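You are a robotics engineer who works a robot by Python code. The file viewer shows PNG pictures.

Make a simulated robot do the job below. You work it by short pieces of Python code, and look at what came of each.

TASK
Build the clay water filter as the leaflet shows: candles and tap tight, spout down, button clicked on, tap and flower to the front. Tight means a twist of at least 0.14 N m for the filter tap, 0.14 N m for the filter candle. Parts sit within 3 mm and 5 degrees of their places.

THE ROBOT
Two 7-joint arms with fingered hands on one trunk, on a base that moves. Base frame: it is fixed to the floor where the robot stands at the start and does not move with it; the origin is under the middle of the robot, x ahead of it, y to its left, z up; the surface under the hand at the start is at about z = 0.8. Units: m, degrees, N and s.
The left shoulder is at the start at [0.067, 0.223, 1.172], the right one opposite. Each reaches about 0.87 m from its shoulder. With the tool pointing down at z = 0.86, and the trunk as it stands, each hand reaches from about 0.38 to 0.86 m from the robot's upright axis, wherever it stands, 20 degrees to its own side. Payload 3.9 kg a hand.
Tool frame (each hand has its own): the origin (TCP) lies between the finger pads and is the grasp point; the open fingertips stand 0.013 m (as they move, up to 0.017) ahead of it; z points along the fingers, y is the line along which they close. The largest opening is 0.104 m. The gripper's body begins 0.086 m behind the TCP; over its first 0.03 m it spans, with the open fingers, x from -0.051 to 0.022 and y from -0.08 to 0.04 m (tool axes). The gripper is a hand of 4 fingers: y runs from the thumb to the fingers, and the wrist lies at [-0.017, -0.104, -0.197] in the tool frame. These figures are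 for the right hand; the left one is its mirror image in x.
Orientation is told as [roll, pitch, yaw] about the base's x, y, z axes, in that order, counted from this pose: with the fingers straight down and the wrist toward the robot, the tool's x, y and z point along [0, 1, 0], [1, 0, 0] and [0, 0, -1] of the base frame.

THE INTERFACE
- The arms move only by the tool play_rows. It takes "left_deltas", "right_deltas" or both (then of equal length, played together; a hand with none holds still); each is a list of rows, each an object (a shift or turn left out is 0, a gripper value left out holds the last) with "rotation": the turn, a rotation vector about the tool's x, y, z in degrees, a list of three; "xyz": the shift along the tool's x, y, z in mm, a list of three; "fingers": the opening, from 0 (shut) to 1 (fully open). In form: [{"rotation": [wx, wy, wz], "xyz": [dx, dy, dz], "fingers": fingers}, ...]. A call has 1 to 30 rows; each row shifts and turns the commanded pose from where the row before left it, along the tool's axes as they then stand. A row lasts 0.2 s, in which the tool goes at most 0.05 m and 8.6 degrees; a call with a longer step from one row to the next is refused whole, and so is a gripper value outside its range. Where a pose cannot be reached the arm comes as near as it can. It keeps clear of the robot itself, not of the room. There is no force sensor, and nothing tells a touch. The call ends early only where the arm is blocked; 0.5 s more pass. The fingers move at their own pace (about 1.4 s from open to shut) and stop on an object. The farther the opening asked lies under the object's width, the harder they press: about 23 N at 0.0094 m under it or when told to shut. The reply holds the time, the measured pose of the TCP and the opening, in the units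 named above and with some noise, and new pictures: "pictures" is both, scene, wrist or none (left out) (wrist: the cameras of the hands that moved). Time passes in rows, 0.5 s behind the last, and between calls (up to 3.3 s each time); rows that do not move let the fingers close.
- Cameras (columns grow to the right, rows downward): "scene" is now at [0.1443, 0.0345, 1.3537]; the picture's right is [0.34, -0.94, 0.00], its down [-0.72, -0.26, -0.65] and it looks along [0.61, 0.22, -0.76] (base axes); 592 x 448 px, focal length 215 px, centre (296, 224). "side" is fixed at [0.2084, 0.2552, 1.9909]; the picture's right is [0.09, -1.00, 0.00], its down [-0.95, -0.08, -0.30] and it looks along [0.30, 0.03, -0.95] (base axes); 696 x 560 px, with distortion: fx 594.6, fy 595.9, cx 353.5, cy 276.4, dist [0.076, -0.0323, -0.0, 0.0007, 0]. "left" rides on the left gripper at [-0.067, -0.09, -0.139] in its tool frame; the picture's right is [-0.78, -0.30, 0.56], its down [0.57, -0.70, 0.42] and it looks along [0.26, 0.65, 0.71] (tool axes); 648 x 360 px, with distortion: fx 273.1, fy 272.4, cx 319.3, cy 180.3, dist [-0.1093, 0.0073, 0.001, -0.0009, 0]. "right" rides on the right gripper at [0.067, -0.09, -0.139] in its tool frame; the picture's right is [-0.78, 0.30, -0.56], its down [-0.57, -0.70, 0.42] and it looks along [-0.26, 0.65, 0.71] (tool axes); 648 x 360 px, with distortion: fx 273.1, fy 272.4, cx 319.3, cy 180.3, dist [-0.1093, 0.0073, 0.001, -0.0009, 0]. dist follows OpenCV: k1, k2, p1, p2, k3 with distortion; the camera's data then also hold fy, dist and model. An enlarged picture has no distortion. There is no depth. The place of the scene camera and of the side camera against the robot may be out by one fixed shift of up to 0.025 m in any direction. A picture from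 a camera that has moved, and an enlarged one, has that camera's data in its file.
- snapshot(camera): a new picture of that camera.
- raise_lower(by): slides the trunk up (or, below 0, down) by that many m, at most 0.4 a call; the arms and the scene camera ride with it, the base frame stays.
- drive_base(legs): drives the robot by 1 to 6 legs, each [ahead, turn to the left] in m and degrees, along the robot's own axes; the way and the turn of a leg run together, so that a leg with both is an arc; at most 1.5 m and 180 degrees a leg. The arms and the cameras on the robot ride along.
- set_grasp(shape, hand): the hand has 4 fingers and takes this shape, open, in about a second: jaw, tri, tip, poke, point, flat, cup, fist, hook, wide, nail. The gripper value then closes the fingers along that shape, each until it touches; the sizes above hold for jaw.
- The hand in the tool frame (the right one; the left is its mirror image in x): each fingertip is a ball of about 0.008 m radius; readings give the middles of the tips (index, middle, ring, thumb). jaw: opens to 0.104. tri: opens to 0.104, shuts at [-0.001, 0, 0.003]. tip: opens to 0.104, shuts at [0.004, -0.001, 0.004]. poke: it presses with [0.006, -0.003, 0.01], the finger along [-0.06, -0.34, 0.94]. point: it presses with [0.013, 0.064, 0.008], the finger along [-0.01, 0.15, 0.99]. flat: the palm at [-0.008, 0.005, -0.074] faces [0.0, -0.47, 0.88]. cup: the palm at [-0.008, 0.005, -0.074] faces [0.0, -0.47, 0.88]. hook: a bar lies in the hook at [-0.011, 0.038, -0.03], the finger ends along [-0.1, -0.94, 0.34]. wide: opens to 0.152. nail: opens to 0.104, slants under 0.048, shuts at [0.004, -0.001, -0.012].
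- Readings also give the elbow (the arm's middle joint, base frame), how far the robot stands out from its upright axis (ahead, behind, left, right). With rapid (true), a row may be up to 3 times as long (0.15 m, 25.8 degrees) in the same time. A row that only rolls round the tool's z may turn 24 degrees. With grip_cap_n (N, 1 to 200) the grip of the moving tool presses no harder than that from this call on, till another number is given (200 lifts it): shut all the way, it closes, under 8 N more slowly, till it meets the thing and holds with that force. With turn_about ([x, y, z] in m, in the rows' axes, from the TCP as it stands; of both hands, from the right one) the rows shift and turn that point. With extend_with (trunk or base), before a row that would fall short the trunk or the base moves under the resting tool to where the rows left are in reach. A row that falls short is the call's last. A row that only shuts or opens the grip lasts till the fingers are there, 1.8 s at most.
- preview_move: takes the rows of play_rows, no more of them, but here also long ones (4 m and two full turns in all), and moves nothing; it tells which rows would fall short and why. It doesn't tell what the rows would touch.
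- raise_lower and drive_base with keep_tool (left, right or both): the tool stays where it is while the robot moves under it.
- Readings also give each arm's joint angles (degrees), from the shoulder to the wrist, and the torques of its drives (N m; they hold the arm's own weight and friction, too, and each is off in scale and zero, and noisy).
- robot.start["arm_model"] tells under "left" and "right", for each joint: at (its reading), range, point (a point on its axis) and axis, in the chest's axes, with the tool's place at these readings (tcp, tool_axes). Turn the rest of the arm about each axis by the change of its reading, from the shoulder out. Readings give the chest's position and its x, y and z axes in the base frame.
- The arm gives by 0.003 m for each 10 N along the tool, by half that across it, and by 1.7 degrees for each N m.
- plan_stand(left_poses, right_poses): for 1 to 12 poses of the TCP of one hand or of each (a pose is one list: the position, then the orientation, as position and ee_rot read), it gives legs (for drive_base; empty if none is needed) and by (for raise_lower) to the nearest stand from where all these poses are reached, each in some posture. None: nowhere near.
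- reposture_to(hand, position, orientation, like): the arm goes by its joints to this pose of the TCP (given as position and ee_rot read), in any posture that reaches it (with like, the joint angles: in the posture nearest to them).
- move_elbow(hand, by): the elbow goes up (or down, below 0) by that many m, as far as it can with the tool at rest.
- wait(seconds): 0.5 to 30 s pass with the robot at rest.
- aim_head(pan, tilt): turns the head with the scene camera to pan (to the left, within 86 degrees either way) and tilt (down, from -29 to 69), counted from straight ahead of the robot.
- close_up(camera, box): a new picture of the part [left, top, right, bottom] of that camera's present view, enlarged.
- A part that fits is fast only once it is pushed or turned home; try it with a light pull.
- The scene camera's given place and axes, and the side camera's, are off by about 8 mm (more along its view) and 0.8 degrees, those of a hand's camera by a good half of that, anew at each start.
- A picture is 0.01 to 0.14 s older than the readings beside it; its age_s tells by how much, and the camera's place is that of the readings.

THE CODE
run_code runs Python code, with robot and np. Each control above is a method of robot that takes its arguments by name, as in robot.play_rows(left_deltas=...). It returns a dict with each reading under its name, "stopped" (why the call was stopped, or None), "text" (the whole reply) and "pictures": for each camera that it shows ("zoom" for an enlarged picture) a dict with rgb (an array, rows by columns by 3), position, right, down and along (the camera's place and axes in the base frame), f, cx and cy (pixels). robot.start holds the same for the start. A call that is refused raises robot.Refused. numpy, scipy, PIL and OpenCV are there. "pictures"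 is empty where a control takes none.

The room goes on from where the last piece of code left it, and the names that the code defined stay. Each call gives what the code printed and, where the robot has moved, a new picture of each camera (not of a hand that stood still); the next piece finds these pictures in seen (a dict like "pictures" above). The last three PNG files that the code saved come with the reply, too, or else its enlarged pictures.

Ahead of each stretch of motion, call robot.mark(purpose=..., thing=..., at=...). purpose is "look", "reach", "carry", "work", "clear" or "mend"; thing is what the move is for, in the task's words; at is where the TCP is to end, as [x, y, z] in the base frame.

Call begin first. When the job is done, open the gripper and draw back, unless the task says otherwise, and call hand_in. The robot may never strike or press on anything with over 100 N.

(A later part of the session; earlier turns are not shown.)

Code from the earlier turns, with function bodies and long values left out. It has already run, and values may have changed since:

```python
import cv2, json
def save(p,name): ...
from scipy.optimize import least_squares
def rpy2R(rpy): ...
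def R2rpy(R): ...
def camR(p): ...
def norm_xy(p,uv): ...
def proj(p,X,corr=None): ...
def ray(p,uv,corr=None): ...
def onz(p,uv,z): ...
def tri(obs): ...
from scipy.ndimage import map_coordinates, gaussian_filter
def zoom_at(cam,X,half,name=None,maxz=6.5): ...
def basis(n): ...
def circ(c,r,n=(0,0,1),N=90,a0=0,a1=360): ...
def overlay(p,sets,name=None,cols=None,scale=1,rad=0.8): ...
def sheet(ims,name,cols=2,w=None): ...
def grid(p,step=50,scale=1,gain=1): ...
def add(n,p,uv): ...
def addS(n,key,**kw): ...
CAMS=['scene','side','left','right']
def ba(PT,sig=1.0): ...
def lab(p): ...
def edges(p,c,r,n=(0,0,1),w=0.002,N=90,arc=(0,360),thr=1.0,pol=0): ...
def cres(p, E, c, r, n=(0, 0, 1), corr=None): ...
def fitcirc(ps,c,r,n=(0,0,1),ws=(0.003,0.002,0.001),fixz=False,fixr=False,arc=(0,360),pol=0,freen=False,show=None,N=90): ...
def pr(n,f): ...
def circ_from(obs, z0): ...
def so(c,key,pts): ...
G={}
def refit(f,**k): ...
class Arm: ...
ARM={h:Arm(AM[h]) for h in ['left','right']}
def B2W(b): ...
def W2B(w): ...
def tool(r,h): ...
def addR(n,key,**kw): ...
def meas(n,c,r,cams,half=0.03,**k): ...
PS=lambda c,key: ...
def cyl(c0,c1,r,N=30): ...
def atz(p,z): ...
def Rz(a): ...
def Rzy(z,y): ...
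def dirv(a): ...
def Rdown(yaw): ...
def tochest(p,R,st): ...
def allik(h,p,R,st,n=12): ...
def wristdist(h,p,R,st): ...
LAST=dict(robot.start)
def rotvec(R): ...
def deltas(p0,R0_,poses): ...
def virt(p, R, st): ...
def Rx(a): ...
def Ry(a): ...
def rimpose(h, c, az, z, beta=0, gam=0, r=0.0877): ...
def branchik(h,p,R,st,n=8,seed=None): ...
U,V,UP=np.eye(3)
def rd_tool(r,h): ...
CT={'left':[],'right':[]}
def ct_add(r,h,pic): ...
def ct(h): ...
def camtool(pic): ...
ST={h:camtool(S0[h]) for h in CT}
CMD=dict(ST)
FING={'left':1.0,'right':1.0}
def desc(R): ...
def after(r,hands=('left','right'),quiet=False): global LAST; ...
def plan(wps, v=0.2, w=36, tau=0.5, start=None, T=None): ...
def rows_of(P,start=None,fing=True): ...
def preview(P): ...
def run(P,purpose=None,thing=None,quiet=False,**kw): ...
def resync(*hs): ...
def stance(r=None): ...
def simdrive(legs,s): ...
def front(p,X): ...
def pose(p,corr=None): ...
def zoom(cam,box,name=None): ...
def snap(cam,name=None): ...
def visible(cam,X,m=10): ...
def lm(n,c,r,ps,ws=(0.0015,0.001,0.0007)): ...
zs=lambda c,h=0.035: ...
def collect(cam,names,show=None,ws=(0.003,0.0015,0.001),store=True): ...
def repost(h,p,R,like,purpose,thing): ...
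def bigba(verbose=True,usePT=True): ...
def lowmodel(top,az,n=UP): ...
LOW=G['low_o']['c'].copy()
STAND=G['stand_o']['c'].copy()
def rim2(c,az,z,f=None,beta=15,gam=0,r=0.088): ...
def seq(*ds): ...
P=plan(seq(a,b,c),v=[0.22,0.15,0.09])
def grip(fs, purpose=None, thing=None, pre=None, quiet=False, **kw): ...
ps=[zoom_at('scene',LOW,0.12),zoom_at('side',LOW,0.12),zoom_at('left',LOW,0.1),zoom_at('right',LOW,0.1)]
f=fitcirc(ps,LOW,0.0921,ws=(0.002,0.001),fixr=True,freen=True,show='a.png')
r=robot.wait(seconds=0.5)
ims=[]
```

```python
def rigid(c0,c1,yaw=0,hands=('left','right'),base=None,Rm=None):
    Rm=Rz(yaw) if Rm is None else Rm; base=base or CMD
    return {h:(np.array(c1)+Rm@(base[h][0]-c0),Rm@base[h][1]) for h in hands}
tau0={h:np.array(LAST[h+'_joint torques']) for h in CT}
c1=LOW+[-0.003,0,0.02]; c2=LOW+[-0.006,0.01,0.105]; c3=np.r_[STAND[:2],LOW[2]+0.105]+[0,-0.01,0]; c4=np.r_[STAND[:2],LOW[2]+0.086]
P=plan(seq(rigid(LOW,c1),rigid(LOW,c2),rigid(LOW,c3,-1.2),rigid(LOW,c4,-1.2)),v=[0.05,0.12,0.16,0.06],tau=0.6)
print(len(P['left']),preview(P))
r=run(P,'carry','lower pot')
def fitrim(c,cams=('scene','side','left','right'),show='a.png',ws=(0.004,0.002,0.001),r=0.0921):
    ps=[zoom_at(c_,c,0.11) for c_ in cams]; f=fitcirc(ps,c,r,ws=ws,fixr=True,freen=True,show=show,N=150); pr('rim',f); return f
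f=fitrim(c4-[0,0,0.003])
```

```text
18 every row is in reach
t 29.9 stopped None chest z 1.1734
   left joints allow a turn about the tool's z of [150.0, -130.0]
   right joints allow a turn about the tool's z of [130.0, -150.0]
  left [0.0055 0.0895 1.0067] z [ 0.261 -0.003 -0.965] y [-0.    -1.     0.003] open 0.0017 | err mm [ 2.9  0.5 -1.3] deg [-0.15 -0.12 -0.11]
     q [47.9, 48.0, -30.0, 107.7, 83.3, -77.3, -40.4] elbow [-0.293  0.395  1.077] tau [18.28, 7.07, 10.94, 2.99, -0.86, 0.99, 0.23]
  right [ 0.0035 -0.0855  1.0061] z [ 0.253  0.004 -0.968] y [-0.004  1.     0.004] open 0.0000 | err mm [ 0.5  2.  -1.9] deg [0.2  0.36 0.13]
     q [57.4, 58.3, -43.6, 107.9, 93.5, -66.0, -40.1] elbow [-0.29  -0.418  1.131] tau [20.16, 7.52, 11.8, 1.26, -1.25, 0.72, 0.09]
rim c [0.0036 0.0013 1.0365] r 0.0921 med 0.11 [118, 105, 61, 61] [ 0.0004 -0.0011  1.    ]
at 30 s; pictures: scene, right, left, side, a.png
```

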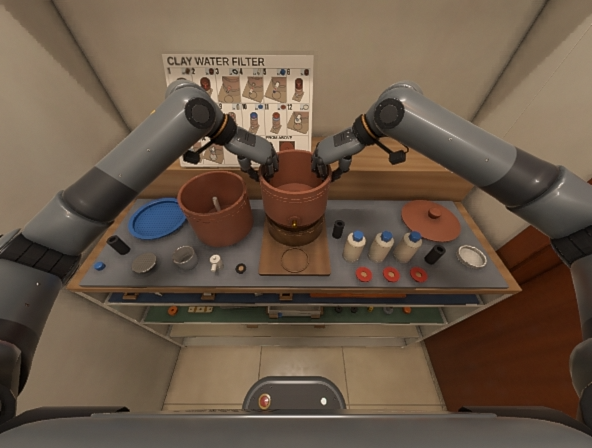

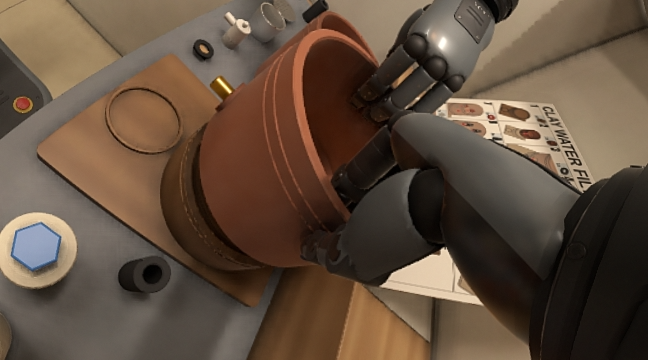

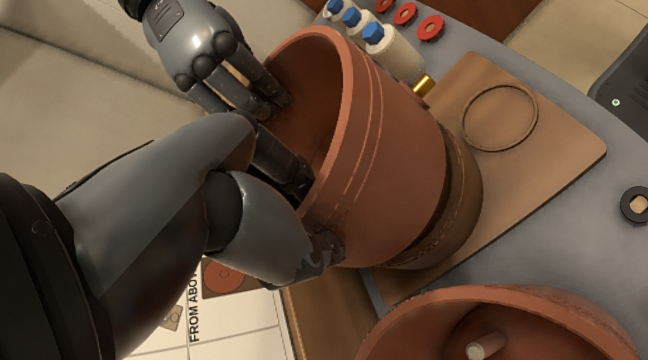

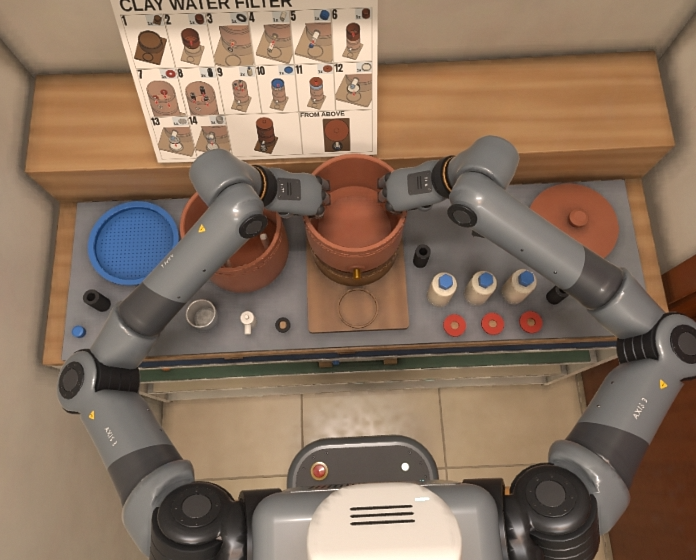

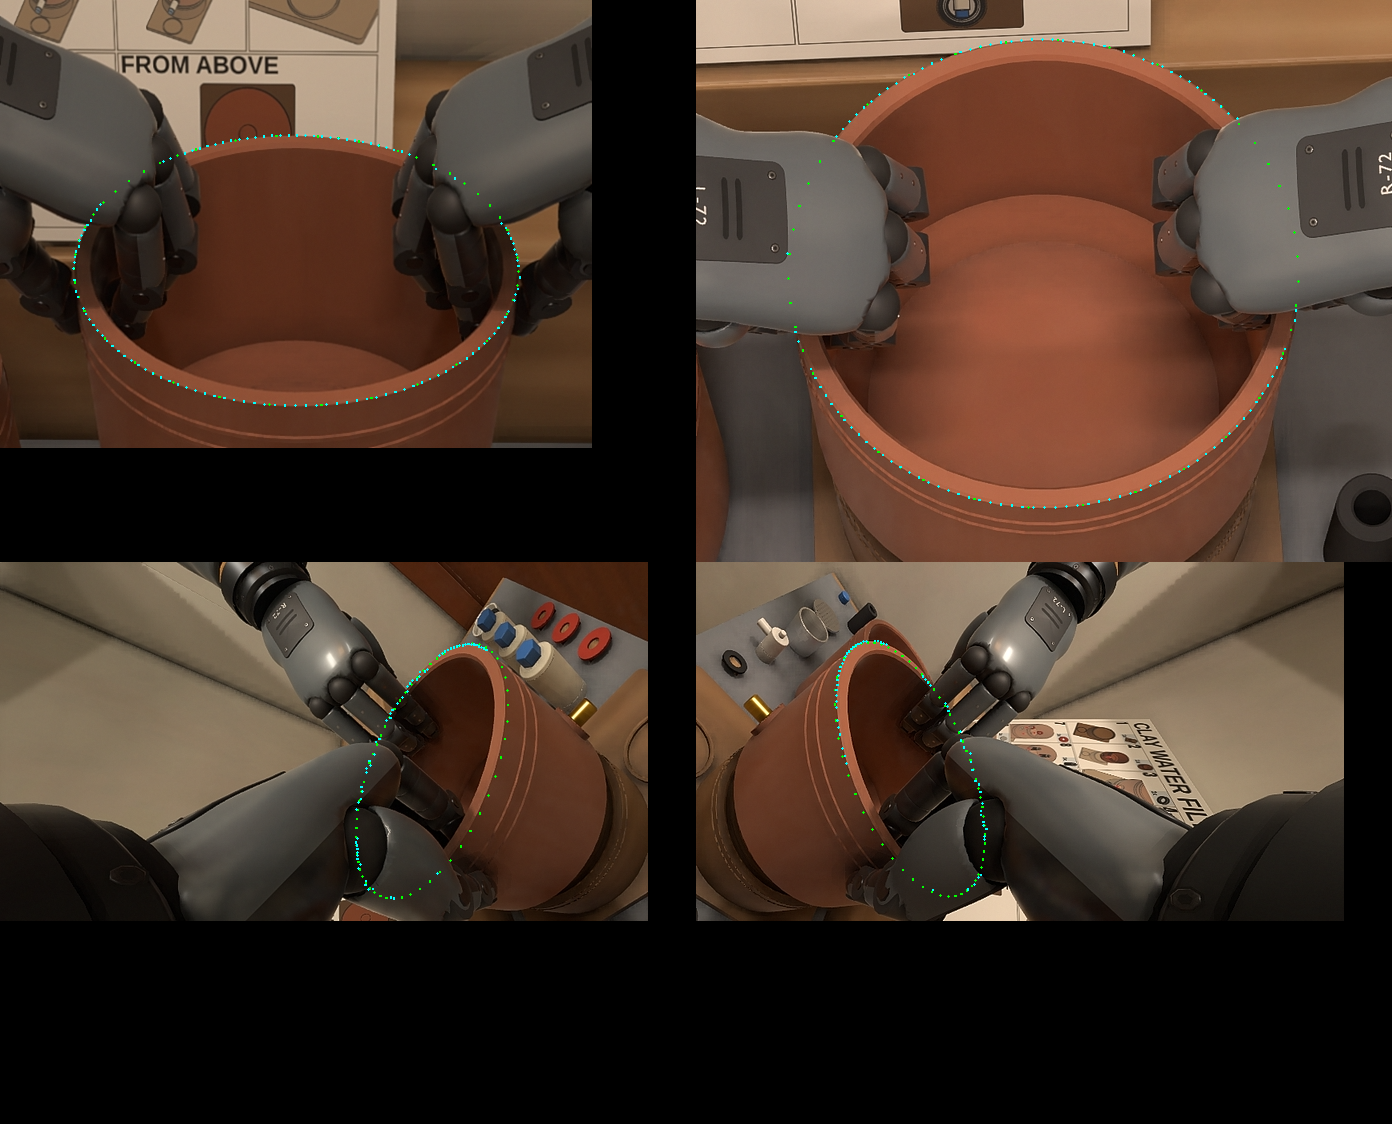

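```python
top=f['c']
def lowmodel(top,az,n=UP):
    d=dirv(az); d=d-n*(d@n); d/=np.linalg.norm(d); s=top-n*0.0925
    return [circ(s+d*0.095,0.017,d,40),np.vstack([circ(s+d*0.095,0.007,d,20),circ(s+d*0.111,0.007,d,20)]),circ(STAND,0.0888,N=180),circ(top-n*0.140,0.080,n,N=180)]
ps=[zoom_at(c_,top+[-0.1,0,-0.11],0.03) for c_ in CAMS]
sheet([overlay(p,lowmodel(top,180)) for p in ps],'a.png')
```

```text
at 30 s; pictures: a.png
```

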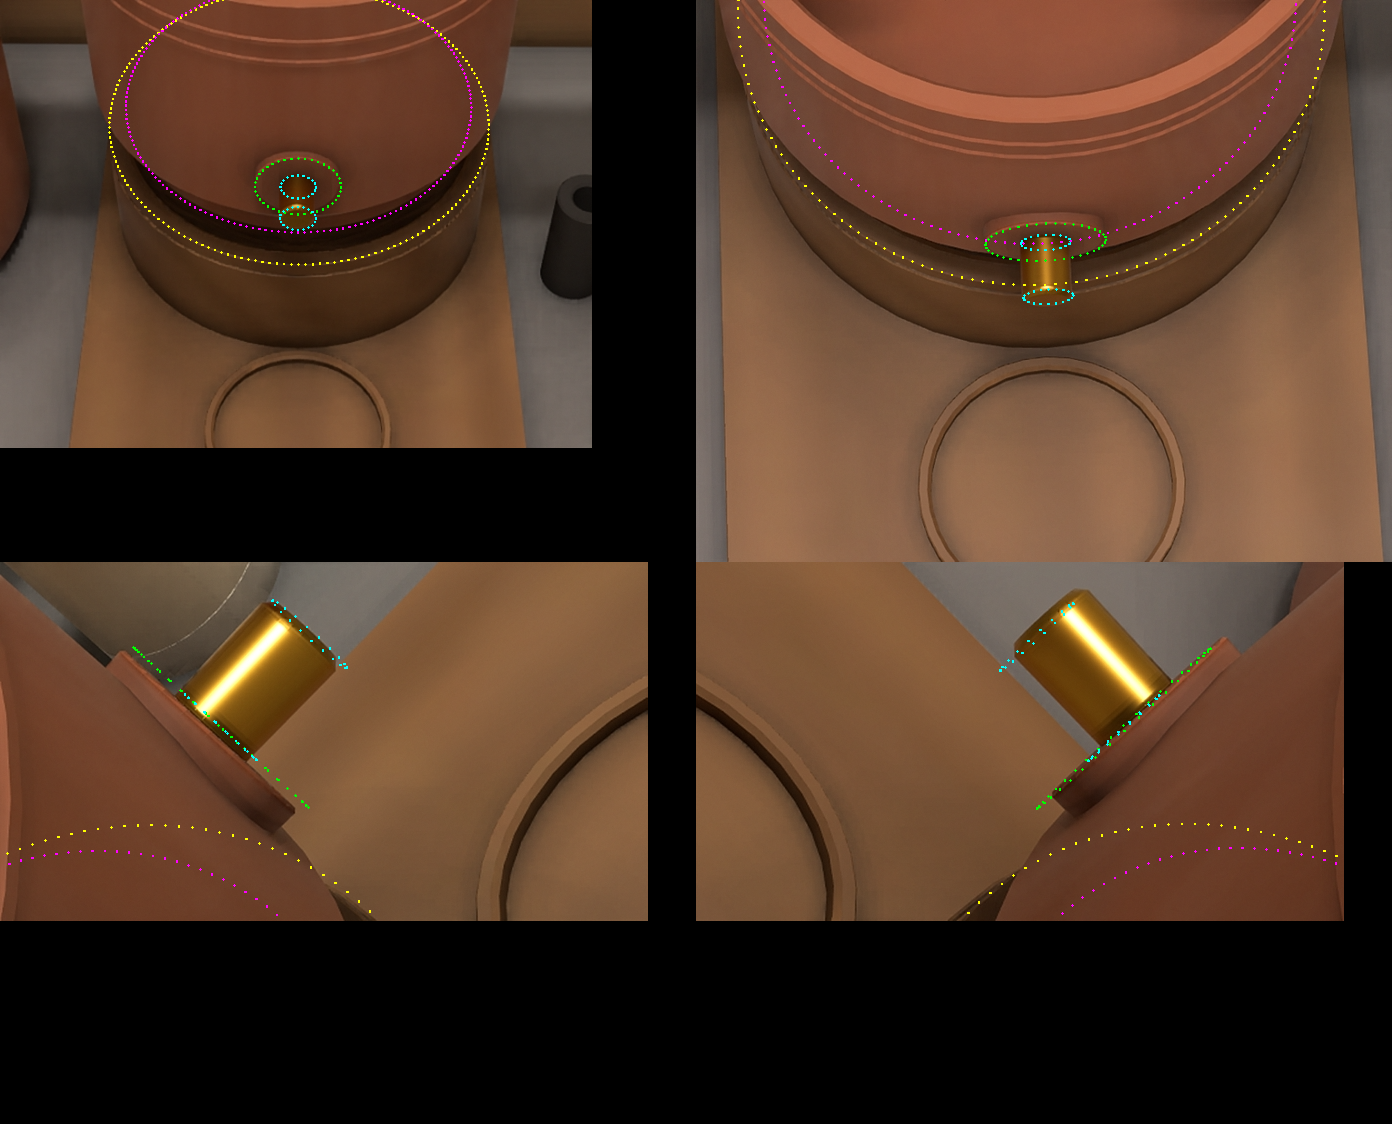

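```python
d=np.r_[STAND[:2]-top[:2],0]
P=plan(seq(rigid(top,top+d+[0,0,-0.005]),rigid(top,top+d+[0,0,-0.0175])),v=[0.02,0.016],tau=0.3)
r=run(P,'carry','lower pot')
f=fitrim(top+d+[0,0,-0.015],cams=('scene','side'),ws=(0.002,0.001))
```

```text
t 31.8 stopped None chest z 1.1735
   left joints allow a turn about the tool's z of [150.0, -150.0]
   right joints allow a turn about the tool's z of [130.0, -150.0]
  left [0.0031 0.0891 0.9888] z [ 0.259 -0.004 -0.966] y [-0.001 -1.     0.004] open 0.0017 | err mm [ 1.4  0.4 -1.7] deg [-0.25  0.01 -0.14]
     q [46.2, 47.8, -30.9, 108.1, 82.1, -75.8, -41.0] elbow [-0.296  0.397  1.068] tau [17.16, 7.46, 10.96, 3.37, -0.88, 0.83, 0.25]
  right [ 0.0036 -0.0877  0.9883] z [ 0.252  0.003 -0.968] y [-0.005  1.     0.002] open 0.0000 | err mm [ 1.4  0.  -2.2] deg [0.12 0.42 0.19]
     q [55.9, 58.0, -44.4, 107.9, 92.2, -64.7, -40.8] elbow [-0.291 -0.418  1.127] tau [20.59, 6.69, 11.69, 2.17, -1.2, 0.47, 0.15]
rim c [0.0023 0.0007 1.0193] r 0.0921 med 0.08 [114, 109] [ 0.0002 -0.001   1.    ]
at 32 s; pictures: scene, right, left, side, a.png
```

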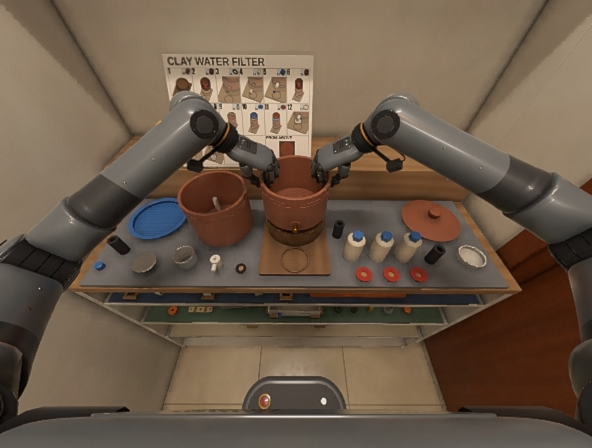

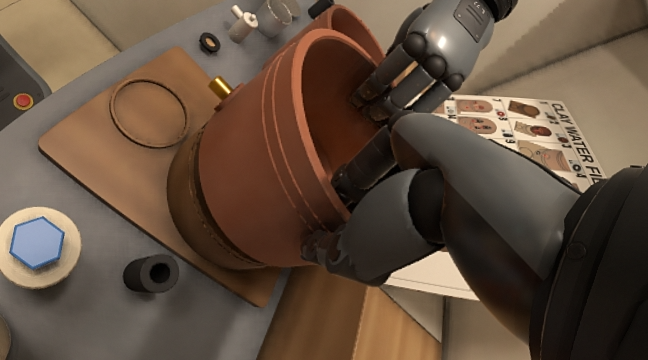

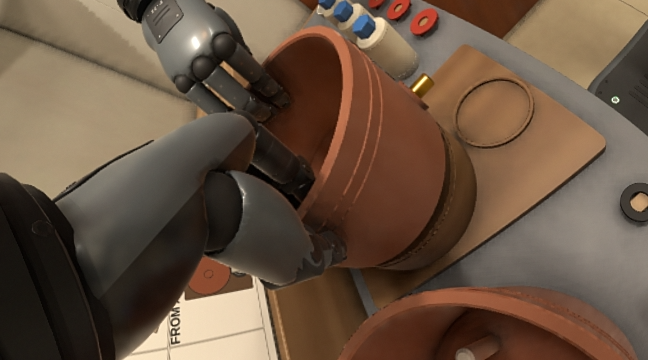

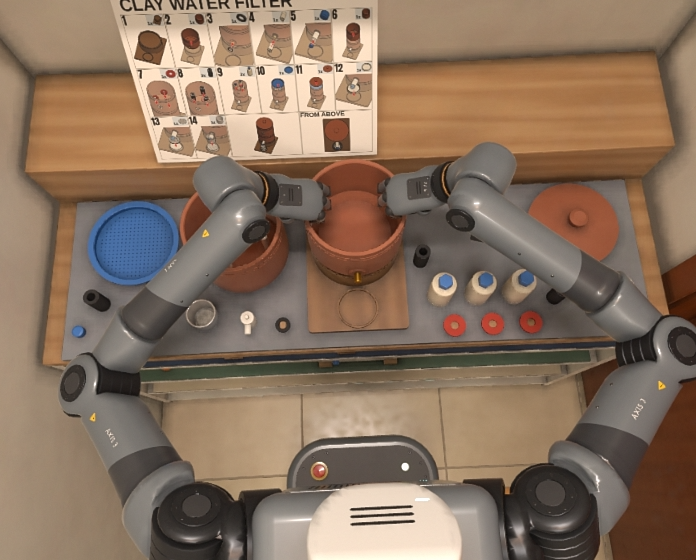

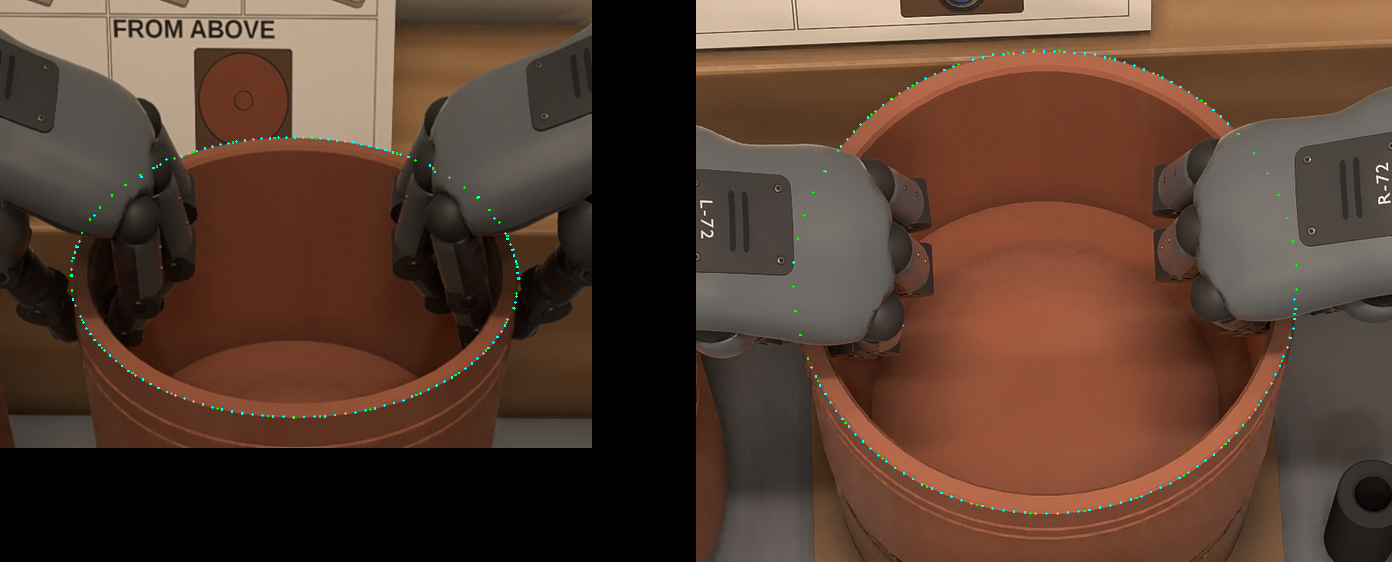

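```python
top=f['c']
P=plan(rigid(top,top+[0,0,-0.0035]) and {h:[v] for h,v in rigid(top,top+[0,0,-0.0035]).items()},v=0.012,tau=0.2)
r=run(P,'carry','lower pot')
f=fitrim(top+[0,0,-0.002],cams=('scene','side'),ws=(0.002,0.001),show=None)
```

```text
t 32.5 stopped None chest z 1.1739
   left joints allow a turn about the tool's z of [150.0, -150.0]
   right joints allow a turn about the tool's z of [130.0, -150.0]
  left [0.0021 0.0875 0.989 ] z [ 0.262 -0.004 -0.965] y [ 0.    -1.     0.005] open 0.0017 | err mm [ 0.4 -1.2  2. ] deg [-0.26 -0.2  -0.08]
     q [45.9, 47.8, -30.8, 108.2, 82.0, -75.6, -41.2] elbow [-0.296  0.397  1.069] tau [15.12, 6.91, 8.88, 2.55, -1.01, 0.27, 0.23]
  right [ 0.0036 -0.0858  0.9894] z [ 0.257  0.004 -0.966] y [-0.005  1.     0.003] open 0.0000 | err mm [1.4 1.9 2.4] deg [0.19 0.13 0.17]
     q [55.8, 58.0, -44.5, 107.9, 92.1, -64.5, -40.9] elbow [-0.296 -0.418  1.126] tau [18.06, 6.1, 9.21, 0.94, -1.21, 0.03, 0.07]
rim c [0.0021 0.0008 1.0192] r 0.0921 med 0.08 [116, 108] [-0.0001 -0.0005  1.    ]
at 33 s; pictures: scene, side, 220_zoom.png, 221_zoom.png
```

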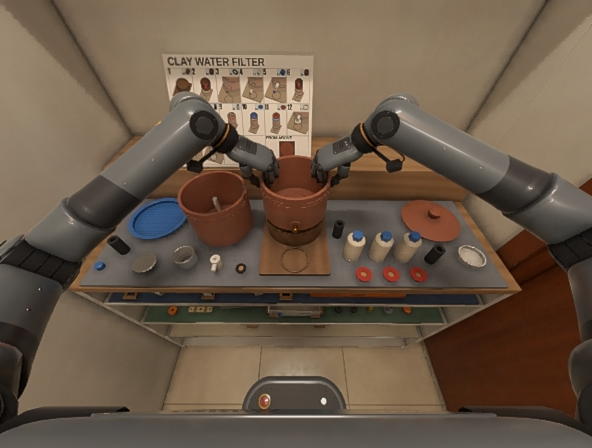

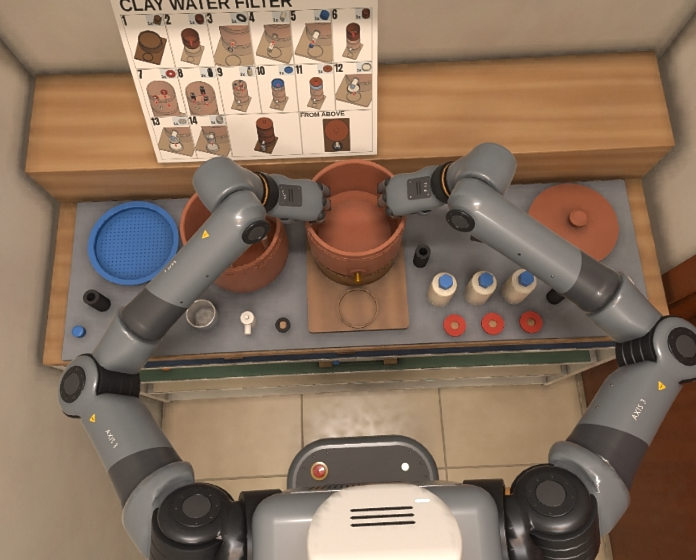

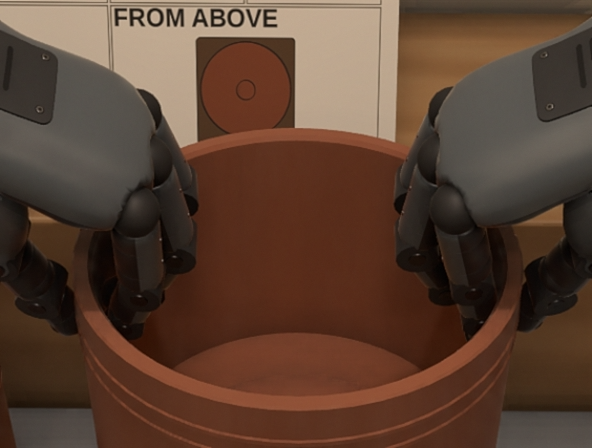

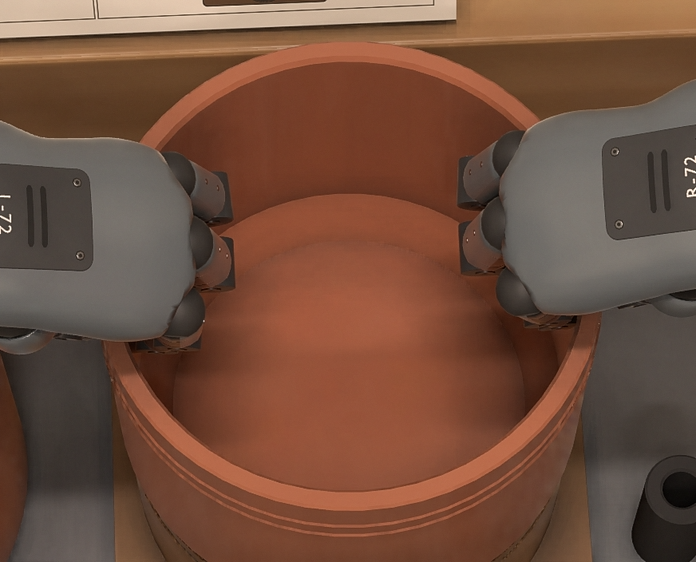

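```python
LOW=f['c'].copy()
def track(h,q,poses,st,null=0.03,stop=True):
    a=ARM[h]; mid=a.rng.mean(1); hw=(a.rng[:,1]-a.rng[:,0])/2; out=[]; q=np.array(q,float)
    for p,R,*_ in poses:
        pc,Rc=tochest(p,R,st)
        for k in range(12):
            pp,RR,J,P_=a.jac(q); e=np.r_[pc-pp,0.25*cv2.Rodrigues(Rc@RR.T)[0].ravel()]; J=J.copy(); J[3:]*=0.25
            dq=J.T@np.linalg.solve(J@J.T+2e-4*np.eye(6),e)
            if k<5: dq+=(np.eye(7)-np.linalg.pinv(J)@J)@(-((q-mid)/hw)**5)*null
            q=np.clip(q+dq,a.rng[:,0]+0.03,a.rng[:,1]-0.03)
        out.append((q.copy(),np.linalg.norm(e),P_[3]@Rz(st[2]).T+[st[0],st[1],1.1718+st[3]]))
        if stop and out[-1][1]>0.003: break
    return out
def Rh(a): return Rzy([1,0,0],[0,-np.cos(np.radians(a)),-np.sin(np.radians(a))])
STUB=LOW+[-0.095,0,-0.091]
q0=np.radians(LAST['left_joint angles'])
for du,dz in [(0,0.05),(0,0.12),(0,0.2),(-0.1,0.0),(-0.1,0.12)]:
    st=(-0.5866+du,-0.003,0,dz)
    P=plan({'left':[((0,0.089,1.1),None),((-0.16,0.151,0.93),Rdown(-40)),((-0.16,0.151,0.826),None),((-0.17,0.13,0.92),None),((-0.13,0,0.928),Rh(0))]})
    o=track('left',q0,P['left'],st); print(du,dz,len(o),len(P['left']),np.degrees(o[-1][0]).round(),o[-1][2].round(2))
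    for sg in (1,-1):
        o2=track('left',o[-1][0],[((-0.13,0,0.928),Rh(sg*a)) for a in range(0,300,5)],st)
        print('   roll to',sg*5*(len(o2)-1),[np.degrees(x[0]).round().astype(int).tolist() for x in o2[9::18]])
```

```text
0 0.05 17 32 [  3.  60. -34. 142.  32. -63.  22.] [-0.48  0.46  1.06]
   roll to 120 [[31, 48, -85, 126, -34, -60, -41]]
   roll to -155 [[20, 42, -77, 98, -107, -66, 89], [9, 9, -65, 74, -101, -100, 160]]
0 0.12 32 32 [   2.   40.  -56.  101. -116.  -26.   53.] [-0.49  0.39  1.05]
   roll to 60 [[-37, -10, -23, 113, -149, 27, -5]]
   roll to -135 [[13, 34, -70, 83, -121, -65, 100], [9, 3, -64, 55, -102, -102, 170]]
0 0.2 32 32 [-29. -12. -20.  82. -58.  37. -58.] [-0.62  0.15  1.11]
   roll to 235 [[-14, 18, -49, 95, -63, -19, -58], [6, 3, -69, 71, -57, -87, -120], [18, -13, -78, 15, -78, -110, -164]]
   roll to -295 [[-19, -11, -23, 63, -22, 63, -50], [1, -21, -35, 39, 42, 95, -1], [-16, -10, -43, 91, 99, 67, 31]]
-0.1 0.0 32 32 [ 13.  39. -50. 107. -74. -17.  19.] [-0.53  0.38  0.94]
   roll to 150 [[47, 50, -82, 121, -15, -54, -40], [77, 23, -104, 106, 23, -110, -95]]
   roll to -160 [[20, 38, -58, 94, -111, -48, 95], [18, 6, -55, 71, -98, -89, 158]]
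-0.1 0.12 32 32 [-14.  -8. -19.  86. -69.  26. -35.] [-0.66  0.17  1.01]
   roll to 55 [[-14, -8, -15, 101, -156, 31, 12]]
   roll to -285 [[-10, -15, -16, 71, -30, 49, -40], [4, -21, -29, 56, 41, 78, -11], [-2, -14, -34, 93, 109, 68, 16]]
at 33 s; pictures: none, as the robot has not moved
```

```python
def pv(h,poses,shift=(0,0,0)):
    r=robot.preview_move(**{h+'_deltas':deltas(*CMD[h],[(np.array(q[0])+shift,q[1]) for q in poses])})
    return ' | '.join(l for l in r['text'].split('\n') if 'fingertips' not in l)[:230]
TP=np.array([-0.13,0,0.928])
for du,dz in [(0,0.08),(0,0.13),(0,0.18),(0,0.23),(0.08,0.05),(0.08,0.13)]:
  for a0 in (0,60):
    pre=[((-0.16,0.151,0.93),Rdown(-40)),((-0.16,0.151,0.826),Rdown(-40)),((-0.17,0.13,0.92),Rdown(-40)),(TP,Rh(a0))]
    for sg in (1,-1):
        print(du,dz,'a0',a0,sg,pv('left',pre+[(TP,Rh(a0+sg*a)) for a in range(15,300,15)],(du,0,-dz))[:150])
```

```text
0 0.08 a0 0 1 left hand would fall short: row 18, 19, 20, 21, 22, 23 (row 18: joint 6, 7 at its end (1 is at the shoulder); short by 0.001 m and 14.0 degrees; anoth
0 0.08 a0 0 -1 every row is in reach
0 0.08 a0 60 1 left hand would fall short: row 14, 15, 16, 17, 18, 19, 20, 21, 22, 23 (row 14: joint 6, 7 at its end (1 is at the shoulder); short by 0.001 m and 14.
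0 0.08 a0 60 -1 left hand would fall short: row 18, 19, 20, 21, 22, 23 (row 18: joint 7 at its end (1 is at the shoulder); short by 0.0 m and 4.0 degrees; another pos
0 0.13 a0 0 1 left hand would fall short: row 19, 20, 21, 22, 23 (row 19: joint 6, 7 at its end (1 is at the shoulder); short by 0.001 m and 16.0 degrees; another p
0 0.13 a0 0 -1 every row is in reach
0 0.13 a0 60 1 left hand would fall short: row 15, 16, 17, 18, 19, 20, 21, 22, 23 (row 15: joint 6, 7 at its end (1 is at the shoulder); short by 0.001 m and 16.0 de
0 0.13 a0 60 -1 left hand would fall short: row 18, 19, 20, 21, 22, 23 (row 18: joint 7 at its end (1 is at the shoulder); short by 0.002 m and 18.0 degrees; another 
0 0.18 a0 0 1 left hand would fall short: row 18, 19, 20, 21, 22, 23 (row 18: the arm would meet the robot's body; short by 0.0 m and 7.0 degrees; another posture o
0 0.18 a0 0 -1 every row is in reach
0 0.18 a0 60 1 left hand would fall short: row 14, 15, 16, 17, 18, 19, 20, 21, 22, 23 (row 14: the arm would meet the robot's body; short by 0.0 m and 7.0 degrees; a
0 0.18 a0 60 -1 left hand would fall short: row 17, 18, 19, 20, 21, 22, 23 (row 17: joint 7 at its end (1 is at the shoulder); short by 0.002 m and 17.0 degrees; anot
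0 0.23 a0 0 1 left hand would fall short: row 16, 17, 18, 19, 20, 21, 22, 23 (row 16: the arm would meet the robot's body; short by 0.0 m and 11.0 degrees; another 
0 0.23 a0 0 -1 left hand would fall short: row 10, 11, 12, 13, 14, 15, 16, 17, 18, 19, 20, 21 (row 10: the arm would meet the robot's body; short by 0.0 m and 12.0 d
0 0.23 a0 60 1 left hand would fall short: row 12, 13, 14, 15, 16, 17, 18, 19, 20, 21, 22, 23 (row 12: the arm would meet the robot's body; short by 0.0 m and 10.0 d
0 0.23 a0 60 -1 left hand would fall short: row 14, 15, 16, 17, 18, 19, 20, 21, 22, 23 (row 14: the arm would meet the robot's body; short by 0.0 m and 13.0 degrees; 
0.08 0.05 a0 0 1 left hand would fall short: row 18, 19, 20, 21, 22, 23 (row 18: joint 6, 7 at its end (1 is at the shoulder); short by 0.001 m and 11.0 degrees; anoth
0.08 0.05 a0 0 -1 every row is in reach
0.08 0.05 a0 60 1 left hand would fall short: row 14, 15, 16, 17, 18, 19, 20, 21, 22, 23 (row 14: joint 6, 7 at its end (1 is at the shoulder); short by 0.001 m and 11.
0.08 0.05 a0 60 -1 left hand would fall short: row 19, 20, 21, 22, 23 (row 19: joint 7 at its end (1 is at the shoulder); short by 0.002 m and 18.0 degrees; another post
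0.08 0.13 a0 0 1 left hand would fall short: row 20, 21, 22, 23 (row 20: joint 6, 7 at its end (1 is at the shoulder); short by 0.001 m and 17.0 degrees; another postu
0.08 0.13 a0 0 -1 every row is in reach
0.08 0.13 a0 60 1 left hand would fall short: row 16, 17, 18, 19, 20, 21, 22, 23 (row 16: joint 6, 7 at its end (1 is at the shoulder); short by 0.002 m and 17.0 degree
0.08 0.13 a0 60 -1 left hand would fall short: row 17, 18, 19, 20, 21, 22, 23 (row 17: joint 7 at its end (1 is at the shoulder); short by 0.001 m and 11.0 degrees; anot
at 33 s; pictures: scene, side
```

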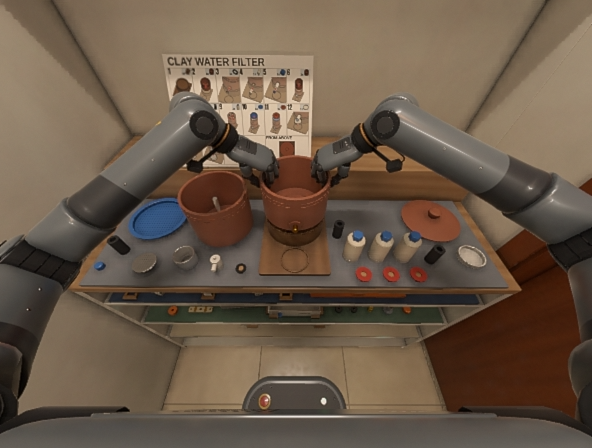

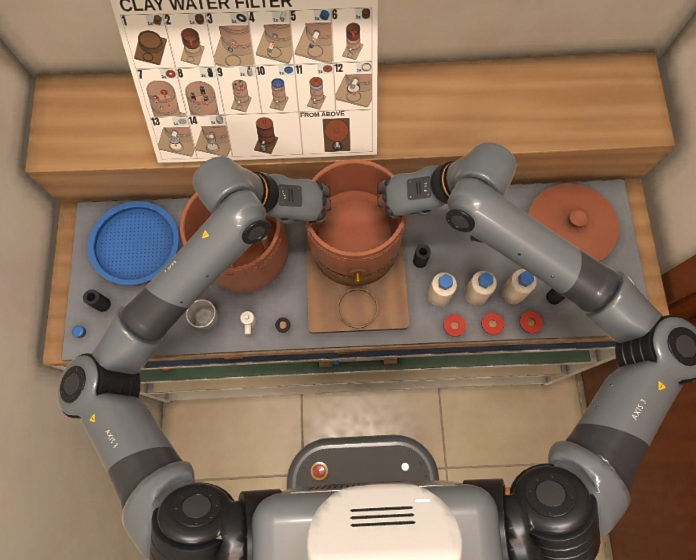

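```python
robot.mark(purpose='clear',thing='lower pot',at=[float(x) for x in B2W(CMD['left'][0]+[0,0,0.13])])
r=robot.set_grasp(shape='tri',hand='left'); FING['left']=1.0; print(r['stopped'],r['left_opening'],r['left_fingertips'])
r=grip({'right':0.35})
r=robot.raise_lower(by=0.13,keep_tool='right'); CMD['left']=(CMD['left'][0]+[0,0,0.13],CMD['left'][1]); after(r)
f=fitrim(LOW,cams=('scene','side'),ws=(0.002,0.001))
```

```text
None 0.0974 [[-0.0115, 0.054, 0.0039], [0.0112, 0.054, 0.0059], [0.0302, -0.0067, -0.0512], [-0.0003, -0.0548, 0.0029]]
t 35.1 stopped None chest z 1.1736
   right joints allow a turn about the tool's z of [130.0, -150.0]
  right [ 0.0022 -0.0883  0.9876] z [ 0.256  0.002 -0.967] y [-0.003  1.     0.002] open 0.0366 | err mm [ 0.  -0.5  0.6] deg [0.1  0.16 0.05]
     q [55.5, 58.1, -44.5, 108.1, 91.8, -64.4, -40.7] elbow [-0.295 -0.422  1.128] tau [18.19, 4.99, 9.26, 2.63, -0.67, 0.41, 0.04]
   tips right [[8.9, 26.7, 3.8], [-11.5, 26.1, 4.1], [-32.0, 27.8, -0.1], [-0.5, -27.4, 2.2]]
t 39.4 stopped None chest z 1.3049
  left [0.0021 0.0898 1.1159] z [ 0.258  0.002 -0.966] y [ 0.001 -1.    -0.002] open 0.0950 | err mm [ 0.4  1.1 -1.1] deg [ 0.13  0.08 -0.06]
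     q [45.9, 47.7, -31.0, 108.0, 81.6, -75.8, -41.1] elbow [-0.298  0.399  1.197] tau [14.61, 4.79, 7.61, 3.37, -0.33, 0.62, 0.18]
  right [ 0.0027 -0.0883  0.9874] z [ 0.256  0.002 -0.967] y [-0.002  1.     0.002] open 0.0367 | err mm [ 0.5 -0.6  0.4] deg [0.09 0.15 0.04]
     q [47.0, 53.1, -52.7, 102.7, 83.6, -53.3, -47.3] elbow [-0.307 -0.411  1.202] tau [16.57, 4.18, 8.03, 3.57, -0.68, 0.49, 0.03]
rim c [0.0029 0.0014 1.0182] r 0.0921 med 0.09 [126, 112] [0.     0.0005 1.    ]
at 42 s; pictures: scene, right, left, side, a.png
```

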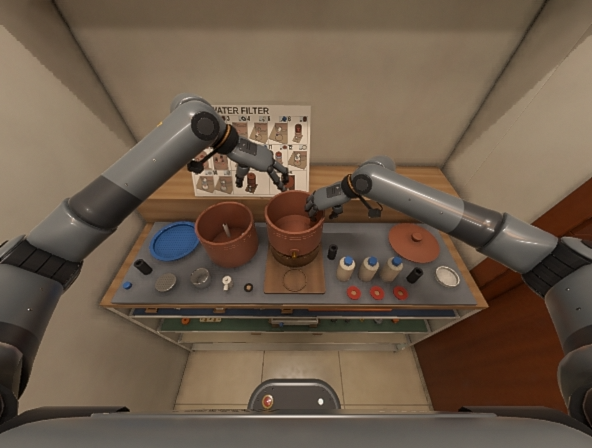

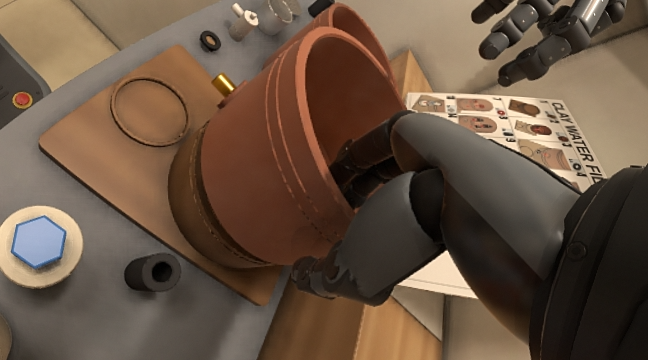

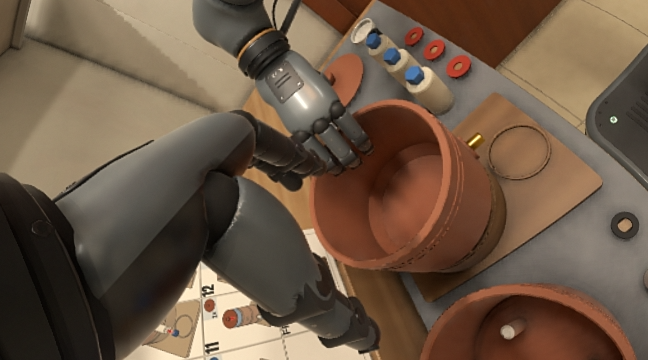

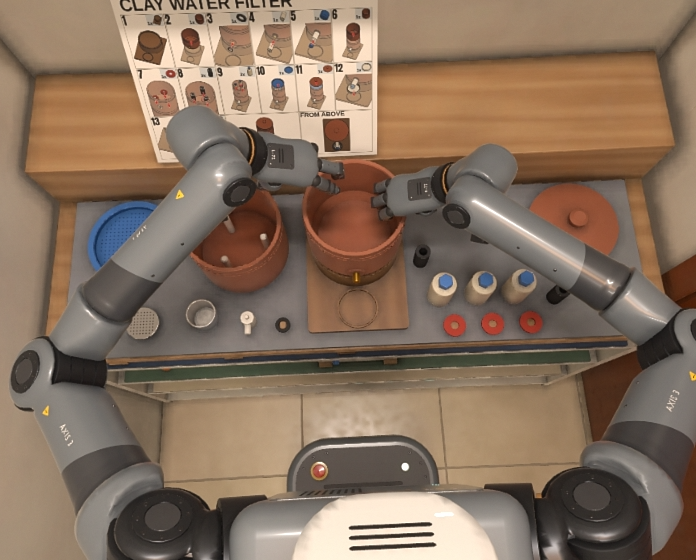

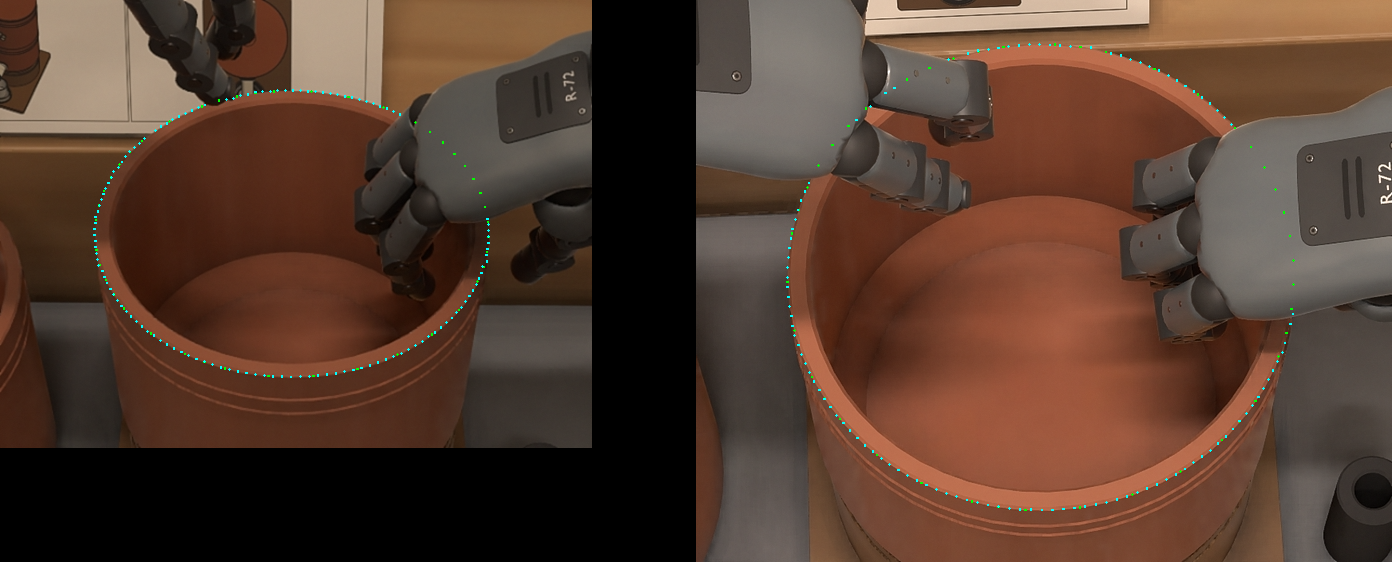

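```python
G['low2_o']=dict(c=f['c'].copy(),r=0.0921,n=UP.copy())
for c_,names in [('side',['low2_o','ring_o']),('scene',['low2_o','ring_o','seal_o','up_o','w1_o','w3_o','sl3_o','grid_o','tray_o']),('left',['low2_o','ring_o','seal_o','w1_o','w2_o']),('right',['low2_o','ring_o','seal_o','sl1_o'])]:
    collect(c_,names,ws=(0.002,0.0012,0.001))
bigba()
def cyl_edges(p,a,b,r,w=0.001,N=20,thr=1.0):
    R,t=pose(p); a=np.asarray(a); b=np.asarray(b); d=(b-a)/np.linalg.norm(b-a); o=t-a; o-=d*(o@d); D=np.linalg.norm(o); o/=D; s=np.cross(d,o); out=[]; L=lab(p); H,W=L.shape[:2]
    for sg in (1,-1):
        nrm=o*r/D+sg*s*np.sqrt(1-(r/D)**2)
        for k in np.linspace(0,1,N):
            X=a+(b-a)*k+r*nrm; q0,q1=proj(p,[X-w*nrm,X+w*nrm]); n=max(12,int(np.linalg.norm(q1-q0)*4)); pts=np.linspace(q0,q1,n)
            if pts.min()<2 or pts[:,0].max()>W-3 or pts[:,1].max()>H-3: continue
            v=np.stack([map_coordinates(L[...,j],[pts[:,1],pts[:,0]],order=1) for j in range(3)],1)
            m=gaussian_filter(np.linalg.norm(np.gradient(v,axis=0)*[1,1.5,1.5],axis=1)/np.linalg.norm(pts[1]-pts[0]),1.5); i=m.argmax()
            if 0<i<n-1 and m[i]>thr: out.append(pts[i])
    return np.array(out).reshape(-1,2)
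def cylres(p,E,a,b,r):
    t,dd=ray(p,E); d=(b-a)/np.linalg.norm(b-a); m=np.cross(dd,d); m/=np.linalg.norm(m,axis=1,keepdims=True); return 1000*(np.abs(m@(a-t))-r)
def fitcyl(ps,a,b,r,ws=(0.002,0.0012,0.0008),freed=False,fixr=False,show=None,N=20):
    a=np.array(a,float); b=np.array(b,float)
    for w in ws:
        Es=[cyl_edges(p,a,b,r,w,N) for p in ps]; u,v,d=basis(b-a)
        def un(x):
            s=x[0]*u+x[1]*v; e=(x[2]*u+x[3]*v)*freed; return a+s-e,b+s+e,r+x[4]*(not fixr)
        s=least_squares(lambda x: np.concatenate([cylres(p,E,*un(x)) for p,E in zip(ps,Es) if len(E)]+[x*30]),np.zeros(5),loss='cauchy',f_scale=0.2,x_scale=0.001); a,b,r=un(s.x)
    if show: sheet([overlay(p,[np.vstack([circ(a,r,b-a,30),circ(b,r,b-a,30)]),E]) for p,E in zip(ps,Es)],show)
    print('cyl',a,b,'r %.4f'%r,'dir',((b-a)/np.linalg.norm(b-a)).round(3),'med',[round(float(np.median(np.abs(cylres(p,E,a,b,r)))),2) if len(E) else None for p,E in zip(ps,Es)],[len(E) for E in Es])
    return a,b,r
LOW=G['low2_o']['c'].copy(); STUB=LOW+[-0.095,0,-0.091]
ps=[zoom_at(c_,STUB+[-0.008,0,0],0.015) for c_ in CAMS]
a,b,r_=fitcyl(ps,STUB+[-0.003,0,0],STUB+[-0.014,0,0],0.007,show='a.png')
```

```text
side low2_o shift mm [0. 0. 0.] inliers 65
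side ring_o shift mm [-0.1  0.2 -0. ] inliers 77
scene low2_o shift mm [-0. -0. -0.] inliers 71
scene ring_o shift mm [-0.4  0.3 -0.2] inliers 90
scene seal_o shift mm [-0.3  0.1 -0.1] inliers 65
scene up_o shift mm [-0.3  0.  -0.3] inliers 86
scene w1_o shift mm [-0.3  0.2 -0.2] inliers 90
scene w3_o shift mm [-0.3  0.1 -0.2] inliers 90
scene sl3_o shift mm [-0.2 -0.1 -0.2] inliers 84
scene grid_o shift mm [-0.2 -0.1 -0.1] inliers 90
scene tray_o shift mm [-0.3  0.1 -0.3] inliers 90
left low2_o shift mm [ 0.1 -0.7  0.6] inliers 71
left ring_o shift mm [ 0.3  0.6 -0.3] inliers 87
left seal_o shift mm [ 0.6  0.6 -0.1] inliers 62
left w1_o shift mm [ 0.3  0.5 -0.5] inliers 88
left w2_o shift mm [ 0.2  0.4 -0.5] inliers 88
right low2_o shift mm [-0.7  1.1  1.4] inliers 36
right ring_o shift mm [-0.   0.1  0.1] inliers 75
right seal_o shift mm [-0.   0.1  0.1] inliers 83
right sl1_o shift mm [ 0.6 -0.2  0.1] inliers 88
left [-0.21  0.07 -0.03] [-4.4 -0.9  3.7] sd [0.3 0.2 0.4]
right [-0.05  0.23  0.18] [-0.2  0.5 -0.6] sd [0.3 0.2 0.3]
scene [-0.01  0.19 -0.33] [  2.5   6.9 -15.8] sd [0.3 0.5 0.4]
scene1 [ 0.06  0.19 -0.33] [  0.7   7.7 -15.9] sd [0.3 0.4 0.4]
side [-0.27 -0.18 -0.15] [ 6.8  3.9 10.7] sd [0.7 1.  0.6]
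grid_o [-0.1425  0.4274  0.8232] r 0.0317 moved [ 0.3 -0.5 -1. ]
low2_o [0.0023 0.0012 1.0186] r 0.0920 moved [-0.6 -0.2  0.4]
low_o [ 0.0331 -0.259   0.951 ] r 0.0920 moved [ 0.2  0.1 -1. ]
ring_o [-0.1322  0.0011  0.8282] r 0.0407 moved [ 0.4 -0.1 -1.3]
seal_o [-0.1593  0.1512  0.8234] r 0.0151 moved [ 0.5 -0.2 -1. ]
sl1_i [-0.0353 -0.1327  0.8703] r 0.0078 moved [ 0.3 -0.  -1. ]
sl1_o [-0.0352 -0.1328  0.8704] r 0.0150 moved [ 0.4 -0.  -1. ]
sl2_o [-0.1246 -0.3948  0.8705] r 0.0150 moved [ 0.4  0.3 -1. ]
sl3_o [-0.0978  0.5103  0.8704] r 0.0150 moved [ 0.2 -0.5 -1. ]
stand_o [0.003  0.0008 0.8855] r 0.0888 moved [ 0.3 -0.1 -1. ]
tray_o [-0.1176 -0.5159  0.8264] r 0.0360 moved [ 0.4  0.6 -0.8]
up_o [0.0026 0.2291 0.9631] r 0.0921 moved [ 0.1 -0.2 -1.1]
w1_o [-0.1755 -0.1893  0.8232] r 0.0219 moved [ 0.5  0.  -1.1]
w2_o [-0.1756 -0.2644  0.8232] r 0.0219 moved [ 0.6  0.1 -1.1]
w3_o [-0.1758 -0.3395  0.8232] r 0.0219 moved [ 0.5  0.2 -1.1]
median 0.1184335799706199 mm; iters 24
cyl [-0.0957  0.0027  0.9271] [-0.1067  0.0027  0.9271] r 0.0069 dir [-1.  0.  0.] med [0.13, 0.19, 0.12, 0.04] [40, 40, 40, 40]
at 60 s; pictures: a.png
```

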